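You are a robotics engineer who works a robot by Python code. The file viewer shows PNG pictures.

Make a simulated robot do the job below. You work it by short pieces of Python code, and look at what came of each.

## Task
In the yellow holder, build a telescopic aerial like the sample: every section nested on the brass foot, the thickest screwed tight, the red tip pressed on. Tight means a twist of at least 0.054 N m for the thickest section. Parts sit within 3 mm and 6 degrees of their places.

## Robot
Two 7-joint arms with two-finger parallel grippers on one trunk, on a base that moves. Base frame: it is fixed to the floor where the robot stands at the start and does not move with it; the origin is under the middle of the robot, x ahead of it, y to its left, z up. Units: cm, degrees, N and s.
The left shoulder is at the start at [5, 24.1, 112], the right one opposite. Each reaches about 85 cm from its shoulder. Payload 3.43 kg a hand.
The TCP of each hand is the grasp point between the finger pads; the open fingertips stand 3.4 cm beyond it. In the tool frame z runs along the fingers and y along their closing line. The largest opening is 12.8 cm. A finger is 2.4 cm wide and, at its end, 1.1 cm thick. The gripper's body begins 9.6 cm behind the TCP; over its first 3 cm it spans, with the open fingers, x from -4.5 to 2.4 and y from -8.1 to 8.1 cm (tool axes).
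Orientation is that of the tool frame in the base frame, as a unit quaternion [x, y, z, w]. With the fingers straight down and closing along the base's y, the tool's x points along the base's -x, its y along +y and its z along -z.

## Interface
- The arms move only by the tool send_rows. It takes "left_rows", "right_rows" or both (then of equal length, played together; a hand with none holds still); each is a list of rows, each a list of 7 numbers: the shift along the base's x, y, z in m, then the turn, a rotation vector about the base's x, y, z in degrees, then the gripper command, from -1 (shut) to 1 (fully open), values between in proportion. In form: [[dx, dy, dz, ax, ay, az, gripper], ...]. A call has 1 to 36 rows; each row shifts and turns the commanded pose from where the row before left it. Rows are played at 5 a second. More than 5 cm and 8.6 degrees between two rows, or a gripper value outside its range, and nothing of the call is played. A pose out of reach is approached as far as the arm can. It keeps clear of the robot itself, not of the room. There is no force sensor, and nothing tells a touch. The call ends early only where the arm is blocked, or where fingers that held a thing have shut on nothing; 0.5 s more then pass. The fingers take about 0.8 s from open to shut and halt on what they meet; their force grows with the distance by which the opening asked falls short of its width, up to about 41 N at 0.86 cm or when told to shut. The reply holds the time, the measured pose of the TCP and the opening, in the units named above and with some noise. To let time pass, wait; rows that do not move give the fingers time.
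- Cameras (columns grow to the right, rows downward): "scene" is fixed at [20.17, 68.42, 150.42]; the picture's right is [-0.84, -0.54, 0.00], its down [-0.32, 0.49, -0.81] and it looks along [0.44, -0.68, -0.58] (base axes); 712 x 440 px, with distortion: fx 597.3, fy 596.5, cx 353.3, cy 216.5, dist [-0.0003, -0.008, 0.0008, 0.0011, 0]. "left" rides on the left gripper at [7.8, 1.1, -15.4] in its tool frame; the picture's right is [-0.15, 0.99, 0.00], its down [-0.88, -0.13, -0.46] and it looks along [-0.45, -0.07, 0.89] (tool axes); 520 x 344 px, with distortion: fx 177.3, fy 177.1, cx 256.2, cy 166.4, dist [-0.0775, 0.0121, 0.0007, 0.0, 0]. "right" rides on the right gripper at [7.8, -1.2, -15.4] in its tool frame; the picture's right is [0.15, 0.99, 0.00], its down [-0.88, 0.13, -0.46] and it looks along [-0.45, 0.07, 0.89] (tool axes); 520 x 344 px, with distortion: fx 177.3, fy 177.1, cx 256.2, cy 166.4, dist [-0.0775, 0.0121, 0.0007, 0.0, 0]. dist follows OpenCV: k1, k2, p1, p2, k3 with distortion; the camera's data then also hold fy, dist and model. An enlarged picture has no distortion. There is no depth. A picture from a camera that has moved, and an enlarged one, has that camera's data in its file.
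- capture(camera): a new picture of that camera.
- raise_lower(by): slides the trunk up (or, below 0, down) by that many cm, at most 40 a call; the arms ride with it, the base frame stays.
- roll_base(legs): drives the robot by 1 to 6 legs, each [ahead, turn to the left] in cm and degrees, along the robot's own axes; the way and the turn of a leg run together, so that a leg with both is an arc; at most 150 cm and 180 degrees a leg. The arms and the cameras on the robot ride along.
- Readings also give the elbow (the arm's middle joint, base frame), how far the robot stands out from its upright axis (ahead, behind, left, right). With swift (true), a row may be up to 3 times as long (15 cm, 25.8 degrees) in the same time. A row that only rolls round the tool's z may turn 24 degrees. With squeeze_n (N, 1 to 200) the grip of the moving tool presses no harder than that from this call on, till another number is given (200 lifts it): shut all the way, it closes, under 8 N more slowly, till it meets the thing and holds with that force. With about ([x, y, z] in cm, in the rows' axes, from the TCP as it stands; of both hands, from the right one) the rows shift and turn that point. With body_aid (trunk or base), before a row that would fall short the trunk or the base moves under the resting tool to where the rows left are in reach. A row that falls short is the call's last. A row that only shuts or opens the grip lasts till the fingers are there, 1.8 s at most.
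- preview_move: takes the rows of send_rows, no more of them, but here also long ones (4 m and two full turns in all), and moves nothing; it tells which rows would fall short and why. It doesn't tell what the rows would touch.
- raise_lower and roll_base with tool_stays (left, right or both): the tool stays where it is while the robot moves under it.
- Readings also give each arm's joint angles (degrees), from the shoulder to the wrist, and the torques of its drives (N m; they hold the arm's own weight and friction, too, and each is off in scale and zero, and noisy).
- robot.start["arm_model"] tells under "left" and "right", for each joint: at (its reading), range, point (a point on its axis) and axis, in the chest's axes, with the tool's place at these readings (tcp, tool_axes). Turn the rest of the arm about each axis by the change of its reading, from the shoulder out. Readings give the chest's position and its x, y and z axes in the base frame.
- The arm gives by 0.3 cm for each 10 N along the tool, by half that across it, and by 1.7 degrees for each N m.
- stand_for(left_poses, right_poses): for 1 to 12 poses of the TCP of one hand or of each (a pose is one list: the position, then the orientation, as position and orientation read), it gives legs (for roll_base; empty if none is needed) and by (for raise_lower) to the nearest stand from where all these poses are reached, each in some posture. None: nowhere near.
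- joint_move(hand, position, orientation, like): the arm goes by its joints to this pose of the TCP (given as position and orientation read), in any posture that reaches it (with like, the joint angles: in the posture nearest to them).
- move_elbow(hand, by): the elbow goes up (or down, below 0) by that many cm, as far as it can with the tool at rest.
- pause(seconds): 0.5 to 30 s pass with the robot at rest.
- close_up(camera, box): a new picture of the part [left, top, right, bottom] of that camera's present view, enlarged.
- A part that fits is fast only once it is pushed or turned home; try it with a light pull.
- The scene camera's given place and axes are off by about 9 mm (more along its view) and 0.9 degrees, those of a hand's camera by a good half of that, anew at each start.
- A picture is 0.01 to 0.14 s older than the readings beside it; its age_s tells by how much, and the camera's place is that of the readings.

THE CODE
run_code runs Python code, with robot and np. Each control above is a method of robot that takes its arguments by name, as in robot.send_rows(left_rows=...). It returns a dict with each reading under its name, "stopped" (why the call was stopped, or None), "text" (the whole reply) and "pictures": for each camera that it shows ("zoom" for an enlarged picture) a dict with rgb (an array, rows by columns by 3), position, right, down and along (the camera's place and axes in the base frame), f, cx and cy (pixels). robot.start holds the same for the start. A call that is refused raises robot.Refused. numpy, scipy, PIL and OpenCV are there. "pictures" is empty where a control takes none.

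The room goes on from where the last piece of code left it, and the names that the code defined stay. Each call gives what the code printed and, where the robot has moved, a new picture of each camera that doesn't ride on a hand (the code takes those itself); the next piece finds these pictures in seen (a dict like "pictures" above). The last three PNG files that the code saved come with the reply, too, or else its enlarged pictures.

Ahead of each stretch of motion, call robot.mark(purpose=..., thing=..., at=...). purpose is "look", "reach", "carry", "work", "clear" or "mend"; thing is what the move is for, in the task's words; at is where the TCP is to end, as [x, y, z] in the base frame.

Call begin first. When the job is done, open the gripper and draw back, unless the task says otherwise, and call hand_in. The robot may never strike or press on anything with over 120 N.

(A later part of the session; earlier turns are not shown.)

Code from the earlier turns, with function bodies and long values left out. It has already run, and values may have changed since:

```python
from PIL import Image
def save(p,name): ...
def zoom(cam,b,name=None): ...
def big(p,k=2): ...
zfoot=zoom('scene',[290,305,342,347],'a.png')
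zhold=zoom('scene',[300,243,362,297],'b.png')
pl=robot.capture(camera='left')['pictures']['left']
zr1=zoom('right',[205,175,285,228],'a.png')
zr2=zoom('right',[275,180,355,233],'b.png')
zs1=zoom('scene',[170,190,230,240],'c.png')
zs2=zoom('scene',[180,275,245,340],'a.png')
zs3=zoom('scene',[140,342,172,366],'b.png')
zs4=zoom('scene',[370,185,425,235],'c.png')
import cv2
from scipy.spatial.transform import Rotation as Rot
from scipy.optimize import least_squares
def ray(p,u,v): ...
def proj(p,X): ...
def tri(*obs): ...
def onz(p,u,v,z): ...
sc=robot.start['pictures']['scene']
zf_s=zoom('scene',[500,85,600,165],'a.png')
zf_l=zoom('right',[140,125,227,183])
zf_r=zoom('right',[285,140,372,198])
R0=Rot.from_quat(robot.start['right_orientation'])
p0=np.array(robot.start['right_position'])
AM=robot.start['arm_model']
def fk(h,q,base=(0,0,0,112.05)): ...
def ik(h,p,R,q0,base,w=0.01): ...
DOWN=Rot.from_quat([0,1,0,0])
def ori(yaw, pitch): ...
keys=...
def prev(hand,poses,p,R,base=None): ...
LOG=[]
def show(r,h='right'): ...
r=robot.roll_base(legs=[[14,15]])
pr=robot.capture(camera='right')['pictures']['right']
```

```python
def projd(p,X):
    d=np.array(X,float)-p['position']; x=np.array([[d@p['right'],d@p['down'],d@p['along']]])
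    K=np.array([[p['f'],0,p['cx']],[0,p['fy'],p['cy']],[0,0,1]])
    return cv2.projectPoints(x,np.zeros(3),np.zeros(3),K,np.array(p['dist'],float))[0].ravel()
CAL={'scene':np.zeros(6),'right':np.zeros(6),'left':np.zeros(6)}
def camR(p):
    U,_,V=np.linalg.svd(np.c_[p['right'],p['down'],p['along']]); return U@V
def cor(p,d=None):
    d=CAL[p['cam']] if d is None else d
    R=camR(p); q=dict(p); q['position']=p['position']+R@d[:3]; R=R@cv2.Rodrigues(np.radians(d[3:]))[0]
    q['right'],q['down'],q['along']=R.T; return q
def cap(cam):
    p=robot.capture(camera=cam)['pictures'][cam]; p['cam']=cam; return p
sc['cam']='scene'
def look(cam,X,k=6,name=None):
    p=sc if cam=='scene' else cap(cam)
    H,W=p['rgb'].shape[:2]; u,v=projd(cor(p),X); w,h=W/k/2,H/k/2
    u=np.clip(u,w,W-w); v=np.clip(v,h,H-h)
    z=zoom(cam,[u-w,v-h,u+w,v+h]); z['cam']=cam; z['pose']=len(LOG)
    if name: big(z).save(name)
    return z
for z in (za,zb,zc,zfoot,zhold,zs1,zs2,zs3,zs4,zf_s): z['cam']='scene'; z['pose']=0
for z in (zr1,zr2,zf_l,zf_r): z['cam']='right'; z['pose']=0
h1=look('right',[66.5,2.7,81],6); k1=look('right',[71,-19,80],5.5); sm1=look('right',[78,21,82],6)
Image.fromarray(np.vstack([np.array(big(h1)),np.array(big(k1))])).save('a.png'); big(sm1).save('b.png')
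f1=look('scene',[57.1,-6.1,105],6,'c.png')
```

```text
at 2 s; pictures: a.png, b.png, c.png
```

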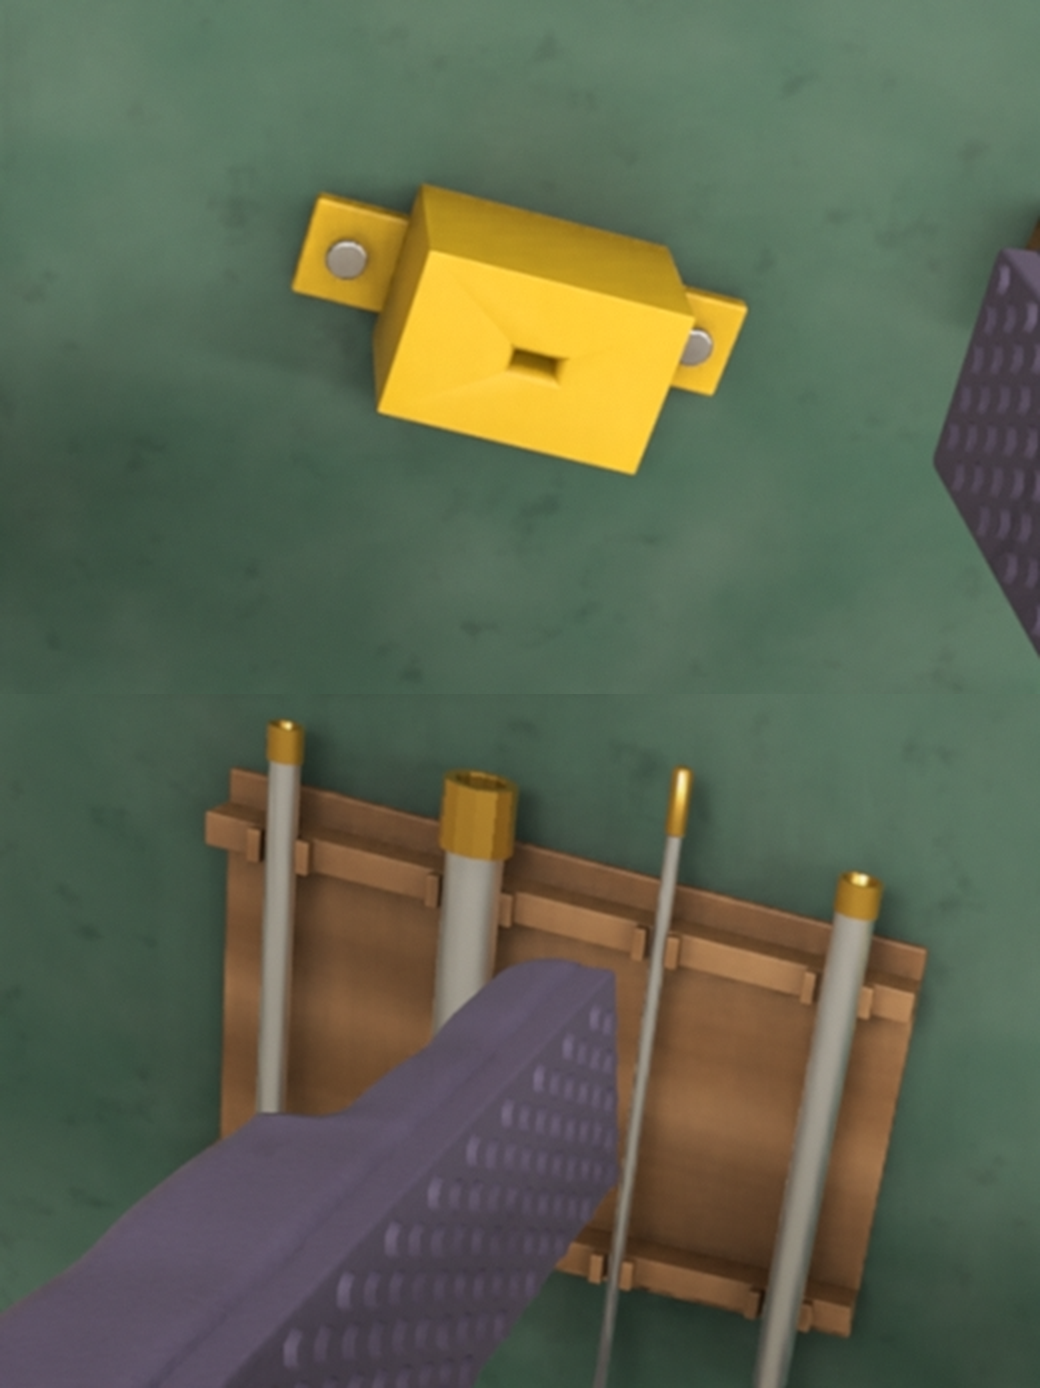

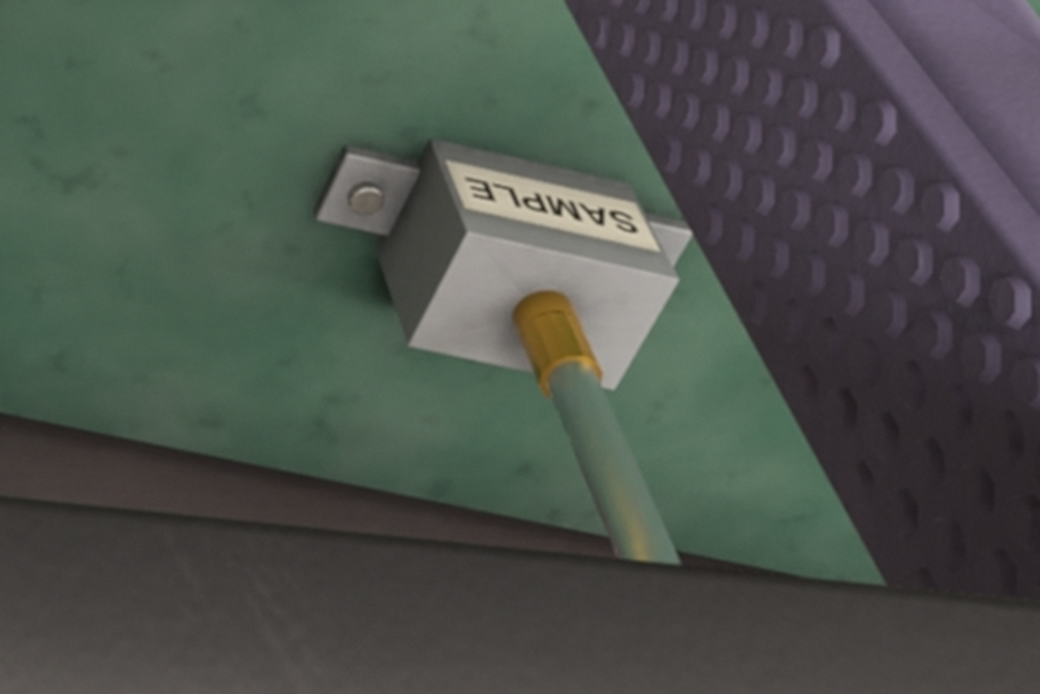

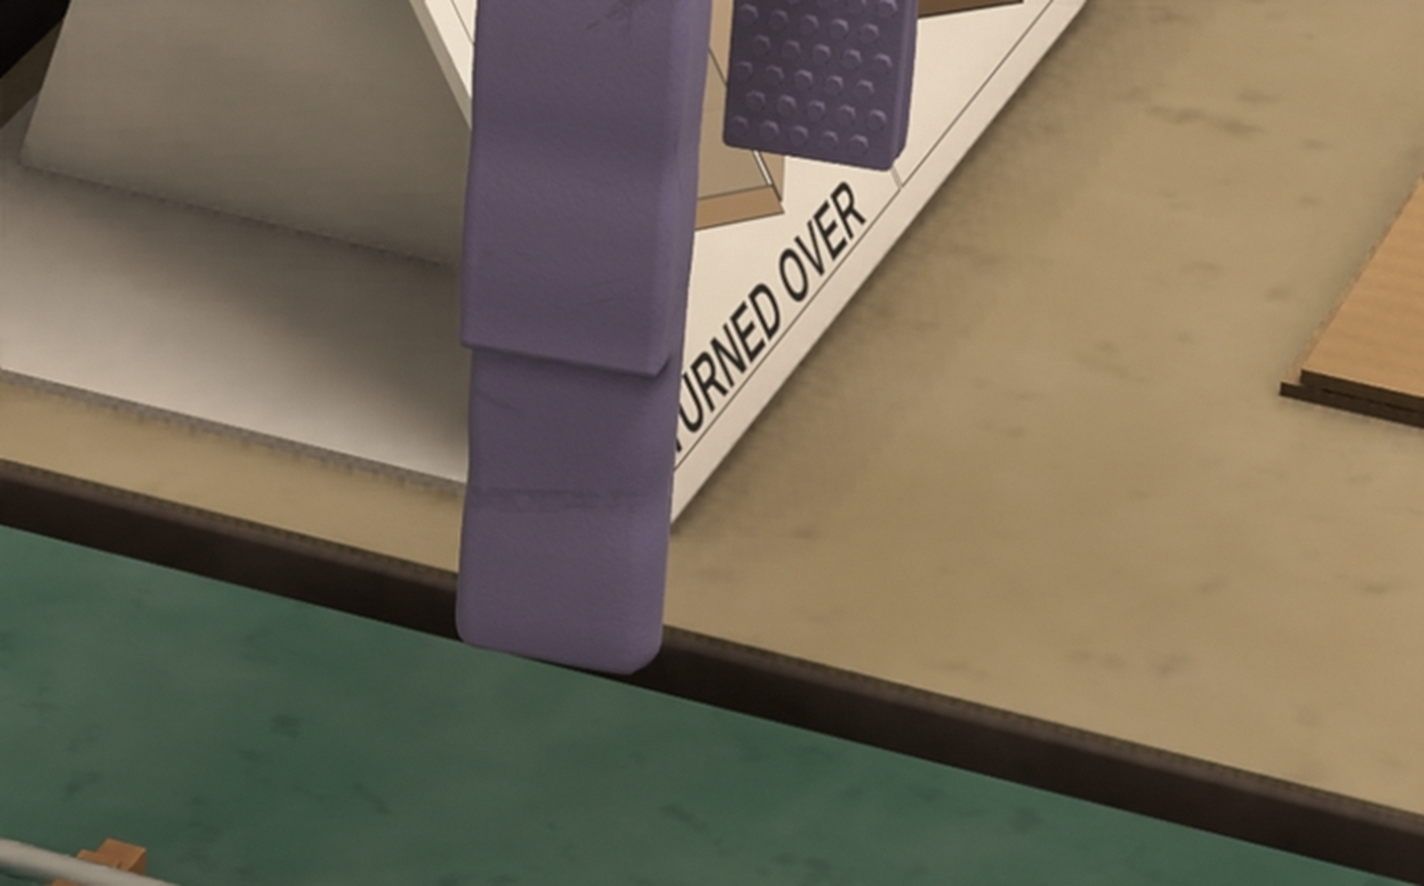

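```python
from scipy.ndimage import map_coordinates, gaussian_filter
PAIRS={'right':[],'left':[]}
def addpair(r,p,h='right'):
    R=Rot.from_quat(r[h+'_orientation']); PAIRS[h].append((R.inv().apply(p['position']-np.array(r[h+'_position'])),(R.inv()*Rot.from_matrix(camR(p))).as_quat()))
addpair(robot.start,zr1); addpair(LOG[0],h1); addpair(robot.start,pl,'left'); addpair(LOG[0],cap('left'),'left')
def mount(h): return np.mean([a for a,b in PAIRS[h]],0),Rot.from_quat([b for a,b in PAIRS[h]]).mean()
def handpose(p):
    t,R=mount(p['cam']); Rh=Rot.from_matrix(camR(p))*R.inv(); return p['position']-Rh.apply(t),Rh
print(PAIRS)
B=lambda u,v,o=0:((u+.5)/2-.5,(v-o+.5)/2-.5)
def Rz(a): a=np.radians(a); return np.array([[np.cos(a),-np.sin(a),0],[np.sin(a),np.cos(a),0],[0,0,1]])
PAR=dict(scene=np.zeros(6),right=np.zeros(6),T=np.array([78.6]),hold=np.array([66.6,2.7,7.5,4,6,4]),samp=np.array([78,21.5,7.5,4,6,4]),block=np.array([61.3,15.2,7.5,3,4,2]),fw=np.array([1.2,3.4,0,0]))
def corner(P,n,c):
    b=P[n]; return np.array([b[0],b[1],P['T'][0]])+Rz(b[2])@np.array([c[0]*b[3]/2,c[1]*b[4]/2,c[2]*b[5]])
CS=[(1,-1,1),(-1,-1,1),(-1,1,1),(1,1,1),(-1,-1,0),(-1,1,0),(1,1,0),(1,-1,0)]
PTS=[(zhold,'hold',[(331,30),(493,82),(368,248),(202,193),(491,219),(370,384),(207,329)]),
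(zr2,'hold',[(174,232),(184,168),(308,168),(295,233),(166,118),(285,118)]),
(h1,'hold',[B(*x) for x in [(379,411),(431,250),(694,318),(635,474),(423,184),(667,246)]]),
(zs2,'samp',[None,(487,102),(338,264),(201,210),(504,221),(359,380),(225,326)]),
(sm1,'samp',[B(*x) for x in [(409,346),(467,231),(679,279),(614,390),(431,139),(631,185)]]),
(zfoot,'block',[(325,87),(495,149),(373,324),(199,260),(497,238),(376,414),(204,348)])]
FING=[(zf_l,zr1,12.8,[(1,-1,B(698,147)),(-1,-1,B(699,381))]),(zf_r,zr1,12.8,[(1,1,B(327,841,694)),(-1,1,B(260,1047,694))]),
(zf_s,zr1,12.8,[(-1,-1,(352,187)),(1,-1,(431,206))]),(f1,h1,12.8,[(-1,-1,B(722,144)),(1,-1,B(890,171))])]
EDG=[]; TIE=[]
def solve(verbose=True):
    global PAR
    ks=list(PAR); sz=np.cumsum([0]+[len(PAR[k]) for k in ks]); un=lambda x:{k:x[sz[i]:sz[i+1]] for i,k in enumerate(ks)}
    HP=[handpose(f[1]) for f in FING]
    def cc(P,p):
        k='n%s%d'%(p['cam'],p['pose']); return cor(p,P[p['cam']]+(P[k] if k in P else 0))
    def f(x,rep=False):
        P=un(x); o=[P['scene']/[.6,.6,.9,.6,.6,.6],P['right']/.35,(P['fw']-[1.2,3.4,0,0])/[.05,.04,.02,.03]]
        if 'left' in P: o.append(P['left']/.35)
        o+=[P[k]/[.005,.005,.005,.01,.01,.01] for k in P if k[0]=='n']; n0=len(o); nm=[]
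        for p,n,uv in PTS:
            q=cc(P,p); o.append(np.concatenate([proj(q,corner(P,n,c))-u for c,u in zip(CS,uv) if u is not None])); nm.append(('pt',p['cam'],p['pose'],n))
        for (p,ph,g,l),(t,R) in zip(FING,HP):
            q=cor(p,P[p['cam']]); o.append(np.concatenate([proj(q,t+R.apply([sx*P['fw'][0]+P['fw'][2],sy*(g/2+P['fw'][3]),P['fw'][1]]))-u for sx,sy,u in l])); nm.append(('fing',p['cam'],p['pose']))
        for p,n,es in EDG:
            q=cc(P,p); rr=[]
            for c1,c2,uv in es:
                a,b=proj(q,np.array([corner(P,n,c1),corner(P,n,c2)])); d=(b-a)/np.linalg.norm(b-a); rr.append((uv-a)@[-d[1],d[0]]/0.5)
            o.append(np.concatenate(rr)); nm.append(('edge',p['cam'],p['pose'],n,len(es)))
        for obs in TIE:
            oo=[(cc(P,p),*uv) for p,uv in obs]; X,_=tri(*oo); o.append(np.concatenate([proj(q,X)-[u,v] for q,u,v in oo])); nm.append(('tie',))
        if rep:
            for a,b in zip(nm,o[n0:]): print(a,round(float(np.sqrt(np.mean(b**2))),2),end='; ')
            print()
        return np.concatenate(o)
    s=least_squares(f,np.concatenate([PAR[k] for k in ks]),loss='soft_l1',f_scale=1.5,x_scale='jac',max_nfev=60); PAR=un(s.x)
    sd=un(np.sqrt(np.diag(np.linalg.pinv(s.jac.T@s.jac))))
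    for k in CAL:
        if k in PAR: CAL[k]=PAR[k].copy()
    if verbose:
        f(s.x,True)
        for k in ks:
            if k[0]!='n': print(k,PAR[k],'+-',sd[k])
solve()
```

```text
{'right': [(array([  7.87,  -1.22, -15.36]), array([-0.178, -0.154,  0.635,  0.736])), (array([  7.666,  -1.187, -15.38 ]), array([-0.177, -0.152,  0.635,  0.736]))], 'left': [(array([  7.791,   1.2  , -15.374]), array([-0.155, -0.178,  0.736,  0.634])), (array([  7.665,   1.097, -15.44 ]), array([-0.153, -0.178,  0.736,  0.635]))]}
('pt', 'scene', 0, 'hold') 0.66; ('pt', 'right', 0, 'hold') 1.2; ('pt', 'right', 1, 'hold') 0.68; ('pt', 'scene', 0, 'samp') 0.82; ('pt', 'right', 1, 'samp') 0.52; ('pt', 'scene', 0, 'block') 0.35; ('fing', 'right', 0) 1.07; ('fing', 'right', 0) 1.38; ('fing', 'scene', 0) 0.79; ('fing', 'scene', 1) 0.3; 
scene [-0.438  0.032 -0.411 -0.75   0.425 -0.684] +- [0.284 0.275 0.16  0.16  0.165 0.061]
right [ 0.041 -0.288  0.392 -0.425  0.353  0.3  ] +- [0.078 0.051 0.113 0.098 0.198 0.085]
T [77.96] +- [0.124]
hold [66.342  3.276  7.506  3.968  5.987  3.943] +- [0.073 0.071 0.165 0.019 0.023 0.03 ]
samp [77.064 21.881  7.22   3.944  5.984  3.921] +- [0.097 0.074 0.241 0.027 0.031 0.028]
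block [60.652 15.759  7.431  2.968  3.977  1.967] +- [0.064 0.069 0.195 0.015 0.017 0.02 ]
fw [1.192 3.395 0.003 0.039] +- [0.012 0.04  0.02  0.035]
at 2 s; pictures: none, as the robot has not moved
```

```python
np.set_printoptions(precision=4,suppress=True,linewidth=170)
for p in (pr,h1,k1,sm1,cap('right')): print(p['position'],p['along'],p['right'])
def edgepts(p,a,b,n=9,w=4,lo=.12,hi=.88,thr=2.0):
    if '_g' not in p: p['_g']=gaussian_filter(p['rgb'].astype(float),(0.7,0.7,0))
    im=p['_g']; H,W=im.shape[:2]; a=np.array(a,float);b=np.array(b,float); L=np.linalg.norm(b-a); d=(b-a)/L; nn=np.array([-d[1],d[0]]); out=[]
    s=np.arange(-w-1,w+1.01,.25); tt=np.linspace(-1,1,5)*min(3,L*(hi-lo)/n/2)
    for t in np.linspace(lo,hi,n):
        c=a+(b-a)*t; G=c+s[:,None,None]*nn+tt[None,:,None]*d
        if G[...,0].min()<0 or G[...,1].min()<0 or G[...,0].max()>W-1 or G[...,1].max()>H-1: continue
        v=np.stack([map_coordinates(im[...,k],[G[...,1],G[...,0]],order=1).mean(1) for k in range(3)],1)
        g=np.linalg.norm(v[8:]-v[:-8],axis=1)/2; ss=s[4:-4]; i=g.argmax()
        if g[i]<thr or i<2 or i>len(g)-3: continue
        m=(g>.7*g[i])&(abs(ss-ss[i])<2); wg=g[m]-.7*g[i]; out.append(c+nn*(ss[m]@wg)/wg.sum())
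    return np.array(out).reshape(-1,2)
def boxedges(p,n,w=4):
    q=cor(p); b=PAR[n]; cam=Rz(b[2]).T@(q['position']-[b[0],b[1],PAR['T'][0]])
    vx=lambda s:s*cam[0]>b[3]/2; vy=lambda s:s*cam[1]>b[4]/2
    E=[(CS[i],CS[(i+1)%4]) for i in range(4)]+[((sx,sy,0),(sx,sy,1)) for sx in(-1,1) for sy in (-1,1) if vx(sx)!=vy(sy)]
    es=[]
    for c1,c2 in E:
        a,bb=proj(q,np.array([corner(PAR,n,c1),corner(PAR,n,c2)])); uv=edgepts(p,a,bb,w=w)
        if len(uv)<5 or np.linalg.norm(a-bb)<20: continue
        vx_,vy_,x0,y0=cv2.fitLine(uv.astype(np.float32),cv2.DIST_L1,0,.01,.01).ravel(); e=(uv-[x0,y0])@[-vy_,vx_]; uv=uv[abs(e)<.5]
        if len(uv)>=5:
            m=uv.mean(0); d=np.linalg.svd(uv-m)[2][0]; t=(uv-m)@d; es.append((c1,c2,np.array([m+d*t.min(),m,m+d*t.max()])))
    return es
EDG=[(p,n,boxedges(p,n)) for p,n,_ in PTS]
solve()
```

```text
[ 49.99  -9.16 123.59] [ 0.4178  0.1784 -0.8909] [-0.3905  0.9206  0.0011]
[ 49.99  -9.16 123.59] [ 0.4178  0.1784 -0.8909] [-0.3905  0.9206  0.0011]
[ 49.99  -9.16 123.59] [ 0.4178  0.1784 -0.8909] [-0.3905  0.9206  0.0011]
[ 49.99  -9.16 123.59] [ 0.4178  0.1784 -0.8909] [-0.3905  0.9206  0.0011]
[ 49.99  -9.16 123.59] [ 0.4178  0.1784 -0.8909] [-0.3905  0.9206  0.0011]
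('pt', 'scene', 0, 'hold') 1.16; ('pt', 'right', 0, 'hold') 1.33; ('pt', 'right', 1, 'hold') 0.67; ('pt', 'scene', 0, 'samp') 1.32; ('pt', 'right', 1, 'samp') 0.53; ('pt', 'scene', 0, 'block') 0.96; ('fing', 'right', 0) 1.54; ('fing', 'right', 0) 1.5; ('fing', 'scene', 0) 1.35; ('fing', 'scene', 1) 0.98; ('edge', 'scene', 0, 'hold', 6) 0.51; ('edge', 'right', 0, 'hold', 6) 0.65; ('edge', 'right', 1, 'hold', 6) 0.55; ('edge', 'scene', 0, 'samp', 6) 2.32; ('edge', 'right', 1, 'samp', 5) 0.66; ('edge', 'scene', 0, 'block', 6) 0.61; 
scene [-0.1931 -0.5972 -0.4527 -1.1246  0.3295 -0.8465] +- [0.1955 0.1608 0.1097 0.0912 0.1116 0.0479]
right [ 0.0553 -0.2051  0.2142 -0.2231  0.323   0.2206] +- [0.0491 0.0474 0.0898 0.0766 0.1215 0.0535]
T [77.861] +- [0.0972]
hold [66.2641  3.2566  7.6204  4.0013  6.0112  3.979 ] +- [0.0466 0.0404 0.103  0.0093 0.0112 0.0248]
samp [76.993  21.8874  7.6317  3.99    6.0005  3.9275] +- [0.058  0.0434 0.1567 0.0139 0.0146 0.0191]
block [60.5668 15.676   7.642   2.9888  4.0041  1.9769] +- [0.0406 0.0438 0.1317 0.0079 0.0099 0.0167]
fw [1.1958 3.3987 0.0052 0.0977] +- [0.0144 0.0398 0.0203 0.0292]
at 2 s; pictures: none, as the robot has not moved
```

```python
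from scipy.interpolate import BSpline
from scipy.spatial.transform import Slerp
CUR={}; GAP={'right':12.8,'left':12.8}
def sync(h='right'):
    p=cap(h); CUR[h]=handpose(p); return p
sync('right'); sync('left')
def path(h,wps,v=20.,w=38.,gap=None,gspan=(0,.7),nmin=1,ease=True,smooth=.18):
    P=[CUR[h][0]]+[np.array(a,float) for a,b in wps]; R=[CUR[h][1]]
    for a,b in wps: R.append(R[-1] if b is None else b)
    T=np.r_[0,np.cumsum([max(np.linalg.norm(P[i+1]-P[i])/v,np.degrees((R[i+1]*R[i].inv()).magnitude())/w,1e-3) for i in range(len(wps))])]
    P=np.array(P); S=Slerp(T,Rot.concatenate(R)); ramp=min(.5,T[-1]) if ease else 0
    n=max(nmin,int(np.ceil((T[-1]+ramp)/.2))); ts=np.linspace(0,T[-1]+ramp,n+1); PP=[];RR=[]
    for t in ts:
        tt=np.clip(t-np.linspace(0,ramp,15),0,T[-1]); PP.append(np.mean([np.interp(tt,T,P[:,k]) for k in range(3)],1)); RR.append(S(tt).mean())
    g1=GAP[h] if gap is None else gap; rows=[]
    for i in range(n):
        g=GAP[h]+(g1-GAP[h])*np.clip(((i+1)/n-gspan[0])/(gspan[1]-gspan[0]),0,1)
        rows.append([*map(float,(PP[i+1]-PP[i])/100),*map(float,(RR[i+1]*RR[i].inv()).as_rotvec(degrees=True)),float(np.clip(g/6.4-1,-1,1))])
    return rows,g1
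def play(h,rows,quiet=False,**kw):
    for i in range(0,len(rows),36):
        r=robot.send_rows(**{h+'_rows':rows[i:i+36]},**kw); LOG.append(r)
        if r['stopped']: print('STOPPED',r['stopped']); break
    GAP[h]=(rows[-1][6]+1)*6.4; p=sync(h); addpair(r,p,h); CUR[h]=handpose(p); r['pic']=p
    if not quiet: show(r,h); print(' tcp by camera',CUR[h][0],CUR[h][1].as_quat())
    return r
def go(wps,h='right',sq=None,quiet=False,**kw):
    rows,g=path(h,wps,**kw); return play(h,rows,quiet,**({} if sq is None else {'squeeze_n':sq}))
def grip(gap,sq=None,h='right'):
    return play(h,[[0,0,0,0,0,0,float(gap/6.4-1)]],**({} if sq is None else {'squeeze_n':sq}))
def mark(p,t,at): robot.mark(purpose=p,thing=t,at=[round(float(x),2) for x in at])
FOOT=np.r_[PAR['block'][:2],0]; RF=ori(-25,0)
mark('reach','brass foot',FOOT+[0,0,89])
r=go([(FOOT+[0,0,89],RF)],gap=4.0)
print(PAIRS['right'][-1], r['pictures'].keys())
big(r['pic']).save('a.png')
b2=look('right',FOOT+[0,0,80],6,'b.png'); h2=look('right',[66.3,3.3,81],4,'c.png'); f2=look('scene',FOOT+[0,0,84],6)
```

```text
t 4.1 stopped None pos [60.54, 15.51, 88.91] q [0.215, 0.977, 0.0, 0.001] gap 3.99 
 joints [97.5, 6.0, -99.7, 75.4, -80.6, 83.4, -72.2] tq [15.0, 0.79, 5.42, -1.06, -0.19, -0.08, -0.03] chest [13.78, 1.85, 111.89] base [14.1, 1.9, 14.8]
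 tcp by camera [60.545  15.506  88.9374] [-0.2153 -0.9765  0.0005 -0.0008]
(array([  7.7551,  -1.1703, -15.4157]), array([-0.1767, -0.1535,  0.6356,  0.7357])) dict_keys([])
at 4 s; pictures: scene, a.png, b.png, c.png
```

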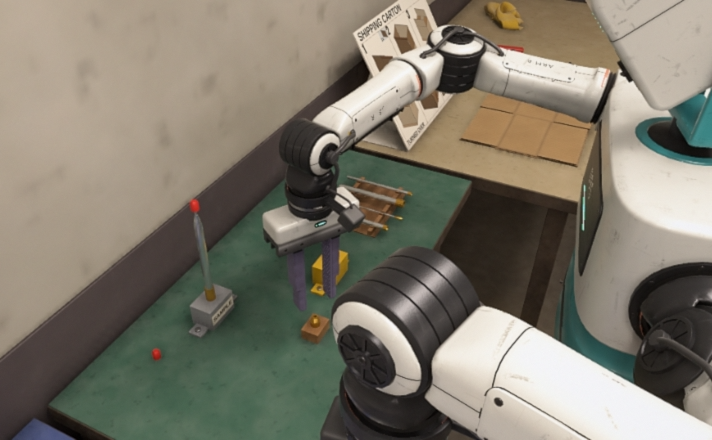

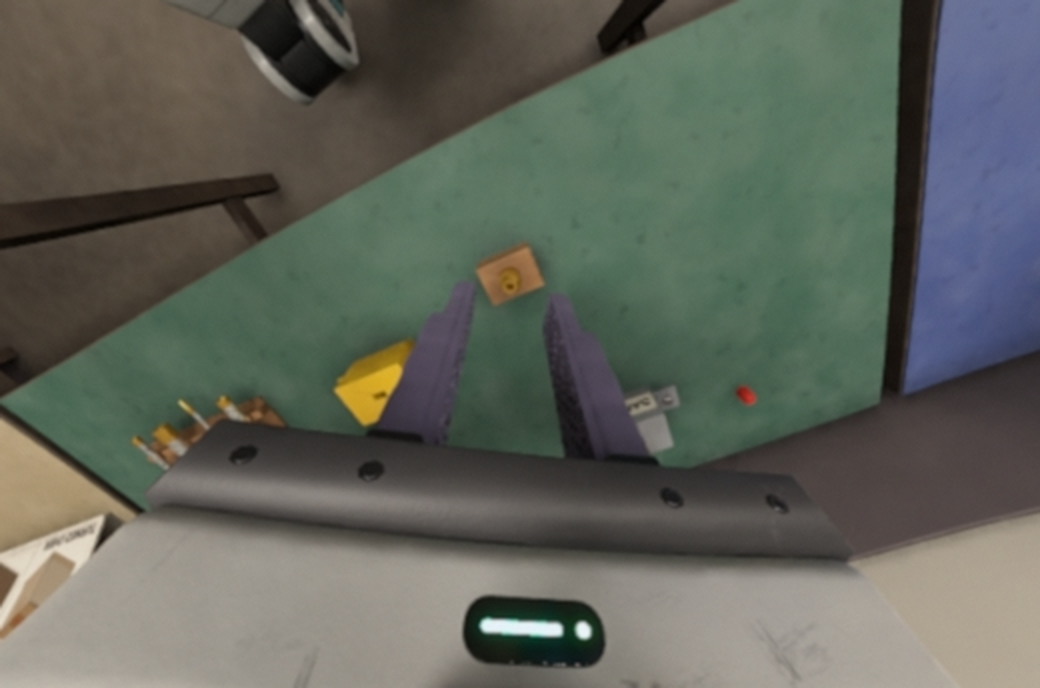

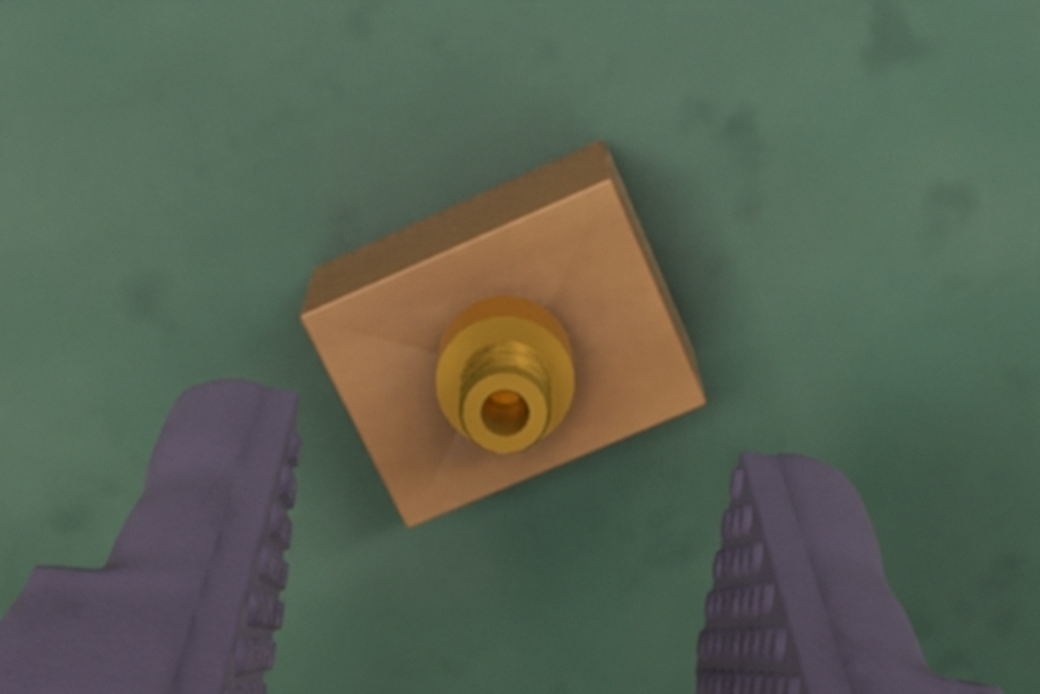

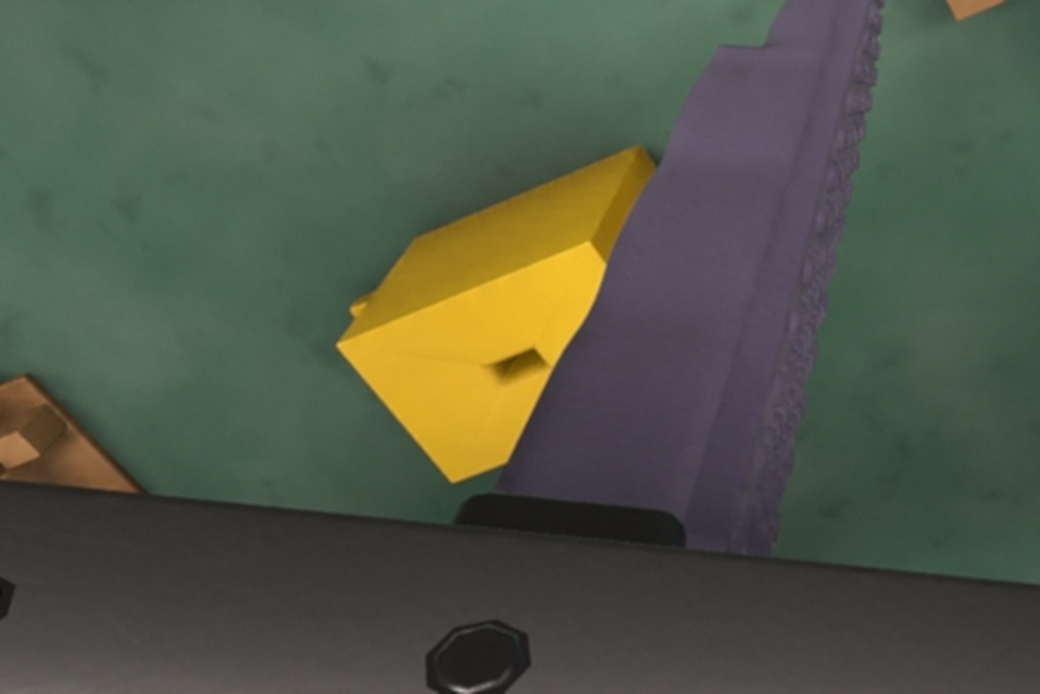

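```python
PTS+=[(b2,'block',[B(*x) for x in [(410,527),(301,317),(610,179),(706,403),(315,269),(601,140)]]),(h2,'hold',[B(453,483),B(336,345),B(589,240),None,B(414,240),B(640,145)])]
EDG.append((b2,'block',[]))
EDG.pop()
FING.append((b2,b2,4.0,[(1,-1,B(298,391)),(1,1,B(742,453))]))
for i in range(3): PAR['nright%d'%i]=np.zeros(6)
solve(False)
EDG=[e for e in EDG if e[0] is not zs2]+[(b2,'block',boxedges(b2,'block',3))]
solve()
big(f2).save('a.png')
t2=look('right',[78.3,32.7,78.5],6,'b.png')
```

```text
('pt', 'scene', 0, 'hold') 1.15; ('pt', 'right', 0, 'hold') 1.26; ('pt', 'right', 1, 'hold') 0.67; ('pt', 'scene', 0, 'samp') 1.08; ('pt', 'right', 1, 'samp') 0.51; ('pt', 'scene', 0, 'block') 0.93; ('pt', 'right', 2, 'block') 0.62; ('pt', 'right', 2, 'hold') 0.39; ('fing', 'right', 0) 0.9; ('fing', 'right', 0) 1.45; ('fing', 'scene', 0) 1.19; ('fing', 'scene', 1) 1.85; ('fing', 'right', 2) 0.51; ('edge', 'scene', 0, 'hold', 6) 0.47; ('edge', 'right', 0, 'hold', 6) 0.72; ('edge', 'right', 1, 'hold', 6) 0.6; ('edge', 'right', 1, 'samp', 5) 0.59; ('edge', 'scene', 0, 'block', 6) 0.66; ('edge', 'right', 2, 'block', 6) 0.42; 
scene [-0.2328 -0.6965 -0.1576 -1.1552  0.44   -0.712 ] +- [0.1535 0.1642 0.1142 0.0905 0.0855 0.0337]
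right [ 0.1363 -0.3366  0.1696 -0.2551  0.1703  0.3349] +- [0.0273 0.0617 0.0598 0.0528 0.0585 0.0542]
T [77.9355] +- [0.0748]
hold [66.1639  3.1322  7.4695  3.9922  5.9948  3.965 ] +- [0.041  0.0223 0.0959 0.0084 0.0098 0.0187]
samp [76.9024 21.6653  7.2165  3.9736  5.9869  3.9369] +- [0.046  0.0308 0.1959 0.02   0.0182 0.0227]
block [60.5271 15.5258  7.412   2.9828  3.9861  1.9651] +- [0.0446 0.0217 0.0953 0.0062 0.008  0.0155]
fw [1.2    3.3985 0.1237 0.0938] +- [0.0134 0.0398 0.0559 0.0147]
at 4 s; pictures: a.png, b.png
```

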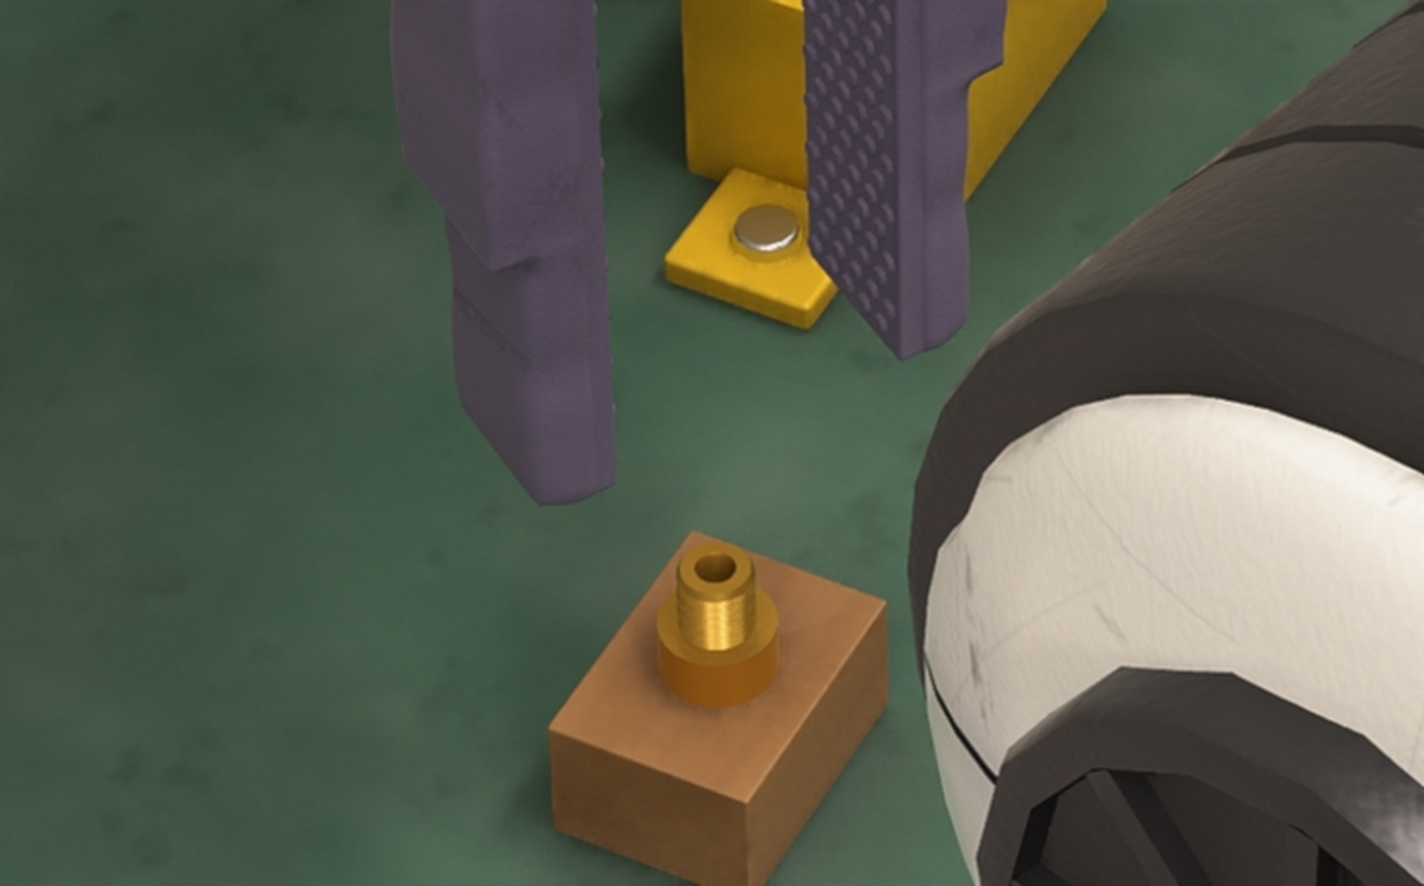

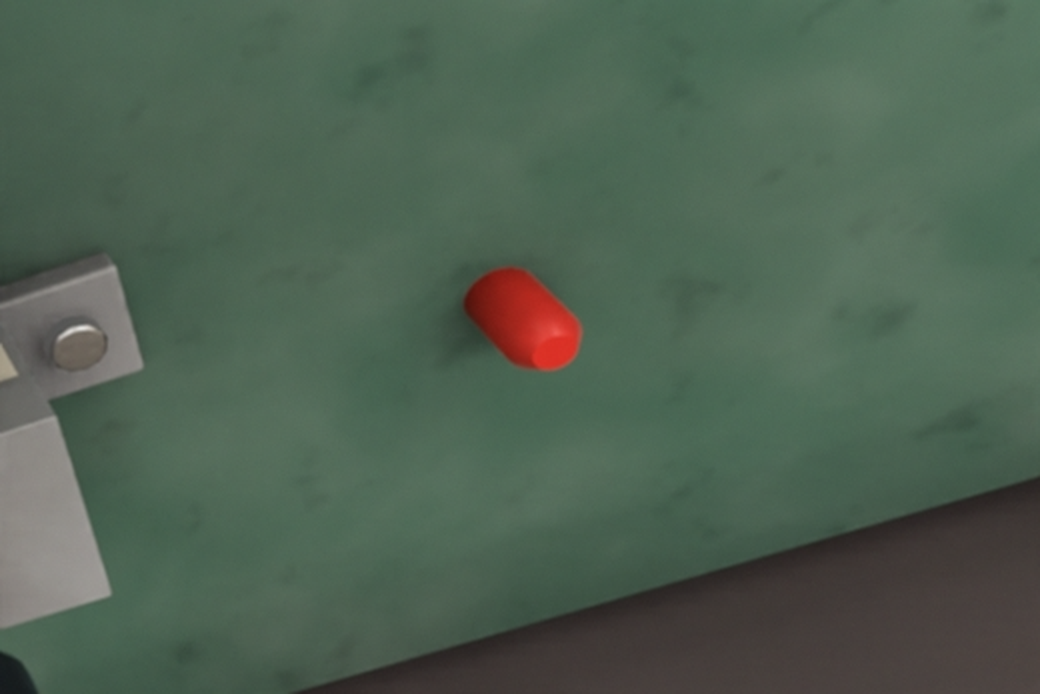

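```python
FING.append((f2,b2,4.0,[(1,-1,B(902,360)),(-1,-1,B(808,250)),(1,1,B(616,484))]))
TIE.append([(zs3,(345,168)),(t2,B(553,352))])
PTS.append((f2,'block',[B(693,531),B(887,602),B(747,800),B(549,727),B(889,702),None,B(554,828)]))
PAIRS['right'].pop(1)
solve()
print(mount('right')[0])
print('tip top',tri((cor(zs3),345,168),(cor(t2),*B(553,352))))
print('foot top',tri((cor(zfoot),345,120),(cor(b2),*B(505.5,412))))
def circ(c,r,ax=(0,0,1),n=48):
    ax=np.array(ax,float); ax/=np.linalg.norm(ax); u=np.cross(ax,[0.3,1,0.1]); u/=np.linalg.norm(u); v=np.cross(ax,u); a=np.linspace(0,2*np.pi,n,endpoint=False)
    return np.array(c)+r*(np.outer(np.cos(a),u)+np.outer(np.sin(a),v))
def overlay(p,Xs,k=2,col=(0,255,255)):
    im=np.array(big(p,k)); q=cor(p)
    for X in Xs:
        for u in np.atleast_2d(proj(q,X)): cv2.circle(im,tuple(int(round(x)) for x in ((u+.5)*k-.5)*8),8,col,-1,cv2.LINE_AA,3)
    return im
T=PAR['T'][0]; c=np.r_[PAR['block'][:2],T+PAR['block'][5]]
Xs=[circ(c,.8),circ(c+[0,0,.8],.8),circ(c+[0,0,1.8],.27),circ(c+[0,0,1.7],.5)]
Image.fromarray(overlay(zfoot,Xs)).save('a.png'); Image.fromarray(overlay(b2,Xs,3)).save('b.png')
```

```text
('pt', 'scene', 0, 'hold') 1.15; ('pt', 'right', 0, 'hold') 1.26; ('pt', 'right', 1, 'hold') 0.67; ('pt', 'scene', 0, 'samp') 1.08; ('pt', 'right', 1, 'samp') 0.5; ('pt', 'scene', 0, 'block') 0.92; ('pt', 'right', 2, 'block') 0.62; ('pt', 'right', 2, 'hold') 0.41; ('pt', 'scene', 2, 'block') 0.6; ('fing', 'right', 0) 0.92; ('fing', 'right', 0) 1.43; ('fing', 'scene', 0) 1.15; ('fing', 'scene', 1) 1.7; ('fing', 'right', 2) 0.49; ('fing', 'scene', 2) 0.2; ('edge', 'scene', 0, 'hold', 6) 0.48; ('edge', 'right', 0, 'hold', 6) 0.72; ('edge', 'right', 1, 'hold', 6) 0.6; ('edge', 'right', 1, 'samp', 5) 0.6; ('edge', 'scene', 0, 'block',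 6) 0.7; ('edge', 'right', 2, 'block', 6) 0.42; ('tie',) 0.0; 
scene [-0.2722 -0.6552 -0.1561 -1.1406  0.4541 -0.7072] +- [0.1342 0.1588 0.1022 0.0884 0.0754 0.0291]
right [ 0.1547 -0.339   0.1879 -0.2623  0.1601  0.337 ] +- [0.0244 0.061  0.0547 0.0486 0.0527 0.0475]
T [77.9196] +- [0.0558]
hold [66.174   3.1427  7.4618  3.9923  5.9954  3.9659] +- [0.0428 0.0215 0.0938 0.008  0.0092 0.0162]
samp [76.9152 21.6751  7.2105  3.9739  5.9869  3.9361] +- [0.0457 0.0304 0.1949 0.0199 0.0177 0.0224]
block [60.5403 15.5372  7.3918  2.9825  3.9859  1.963 ] +- [0.0469 0.0221 0.0911 0.0056 0.0069 0.0142]
fw [1.1993 3.3982 0.1566 0.0916] +- [0.0112 0.0398 0.0563 0.0103]
[  7.8125  -1.1951 -15.3878]
tip top (array([78.0696, 33.0769, 79.3512]), [0.001, 0.001])
foot top (array([60.5398, 15.545 , 81.7053]), [0.005, 0.005])
at 4 s; pictures: a.png, b.png
```

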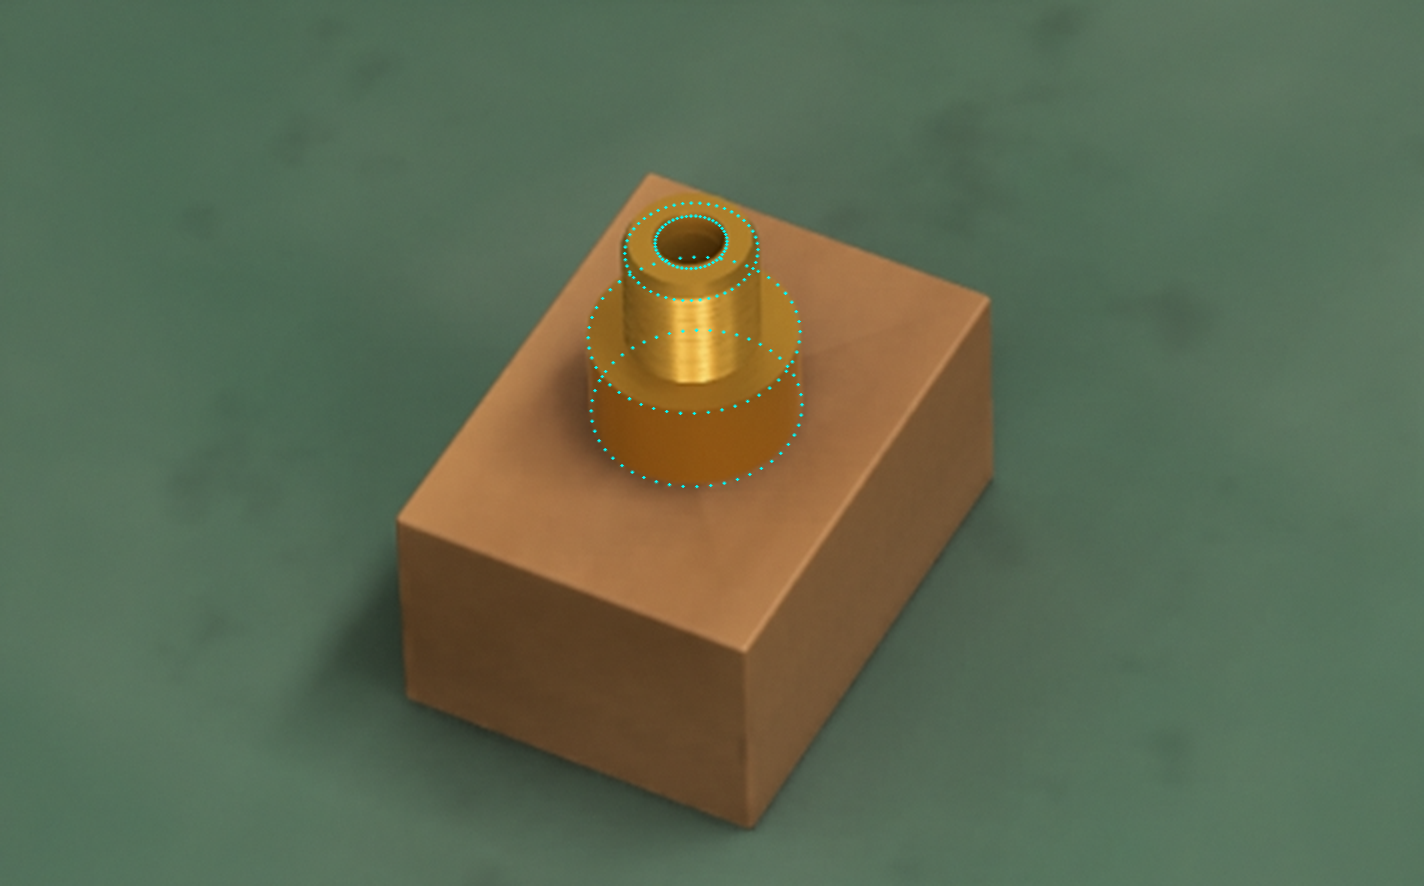

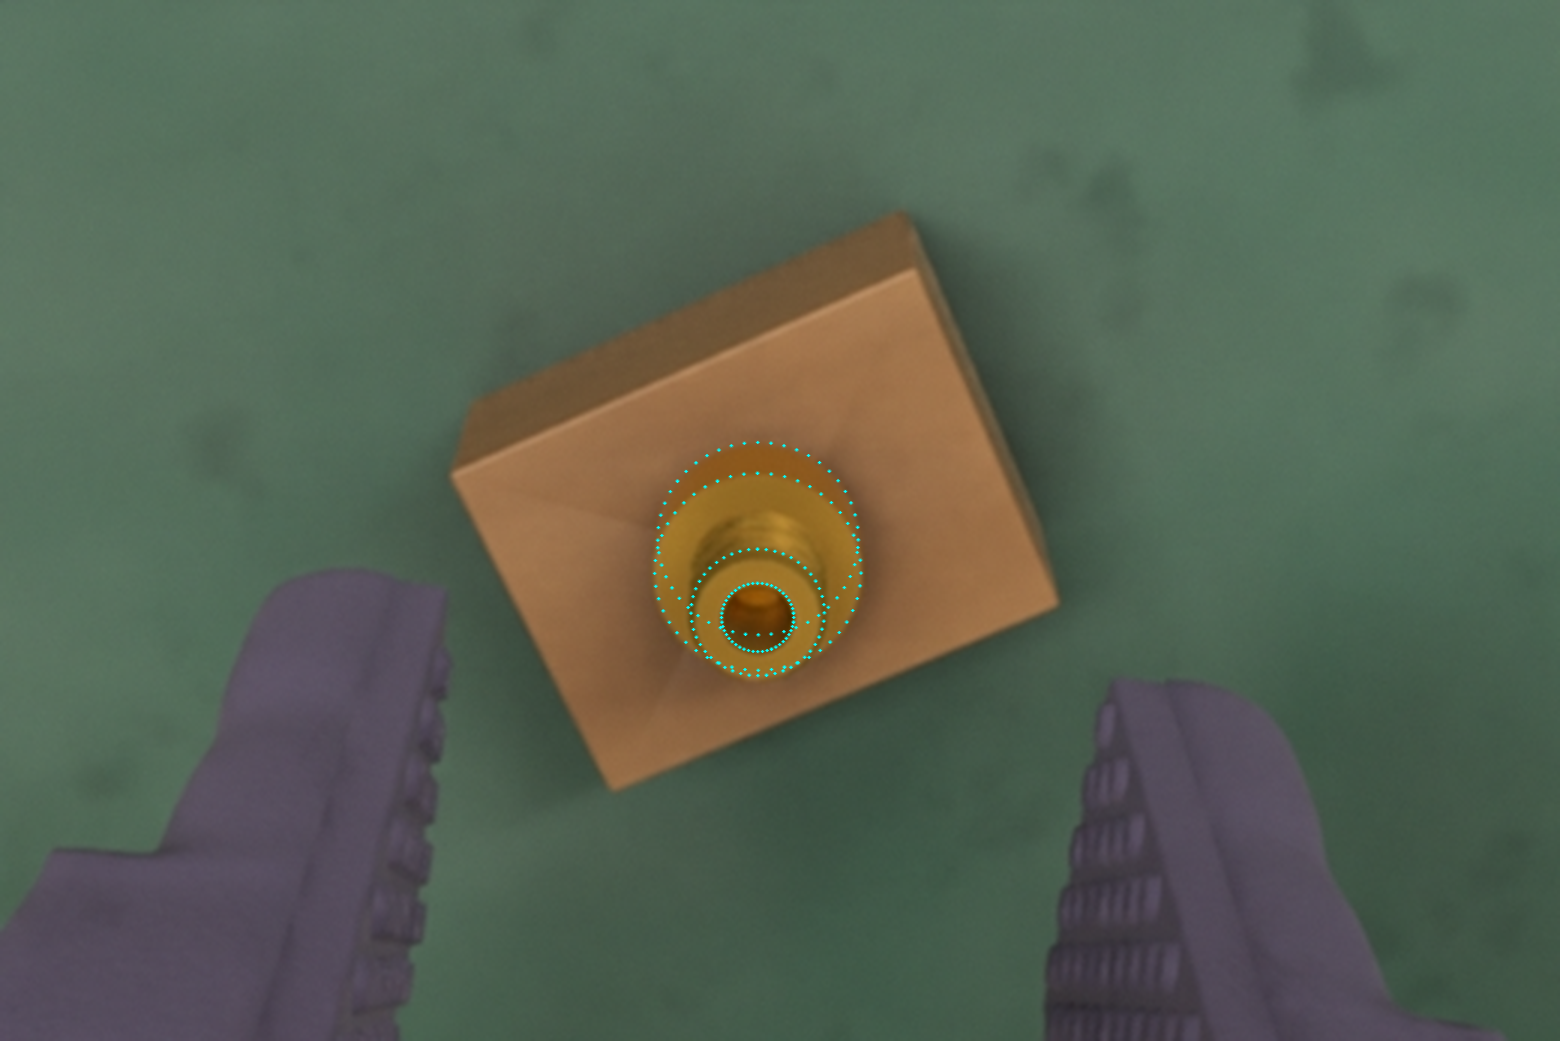

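```python
FOOT=np.array([60.54,15.54,0]); tgt=FOOT+[0,0,83.5]-RF.apply([.12,0,0])
mark('reach','brass foot',tgt)
r=go([(tgt,RF)],v=8,gap=3.0)
r=grip(0,sq=25)
b3=look('right',FOOT+[0,0,80],6,'a.png'); f3=look('scene',FOOT+[0,0,81],10,'b.png')
```

```text
t 5.6 stopped None pos [60.81, 15.54, 83.45] q [0.215, 0.977, 0.0, 0.001] gap 3.1 
 joints [92.4, 5.4, -102.7, 74.3, -84.3, 78.7, -72.4] tq [15.11, -0.4, 5.19, -0.73, -0.15, 0.01, -0.08] chest [13.78, 1.87, 111.89] base [14.1, 1.9, 14.8]
 tcp by camera [60.8578 15.5227 83.5388] [-0.2152 -0.9766 -0.     -0.0008]
t 6.9 stopped None pos [60.82, 15.54, 83.43] q [0.215, 0.977, 0.0, 0.001] gap 1.45 
 joints [92.3, 5.4, -102.7, 74.3, -84.4, 78.7, -72.4] tq [15.52, -0.38, 5.42, -0.52, -0.08, 0.04, -0.05] chest [13.79, 1.87, 111.89] base [14.1, 1.9, 14.8]
 tcp by camera [60.8505 15.5208 83.49  ] [-0.2151 -0.9766 -0.0001 -0.0009]
at 7 s; pictures: scene, a.png, b.png
```

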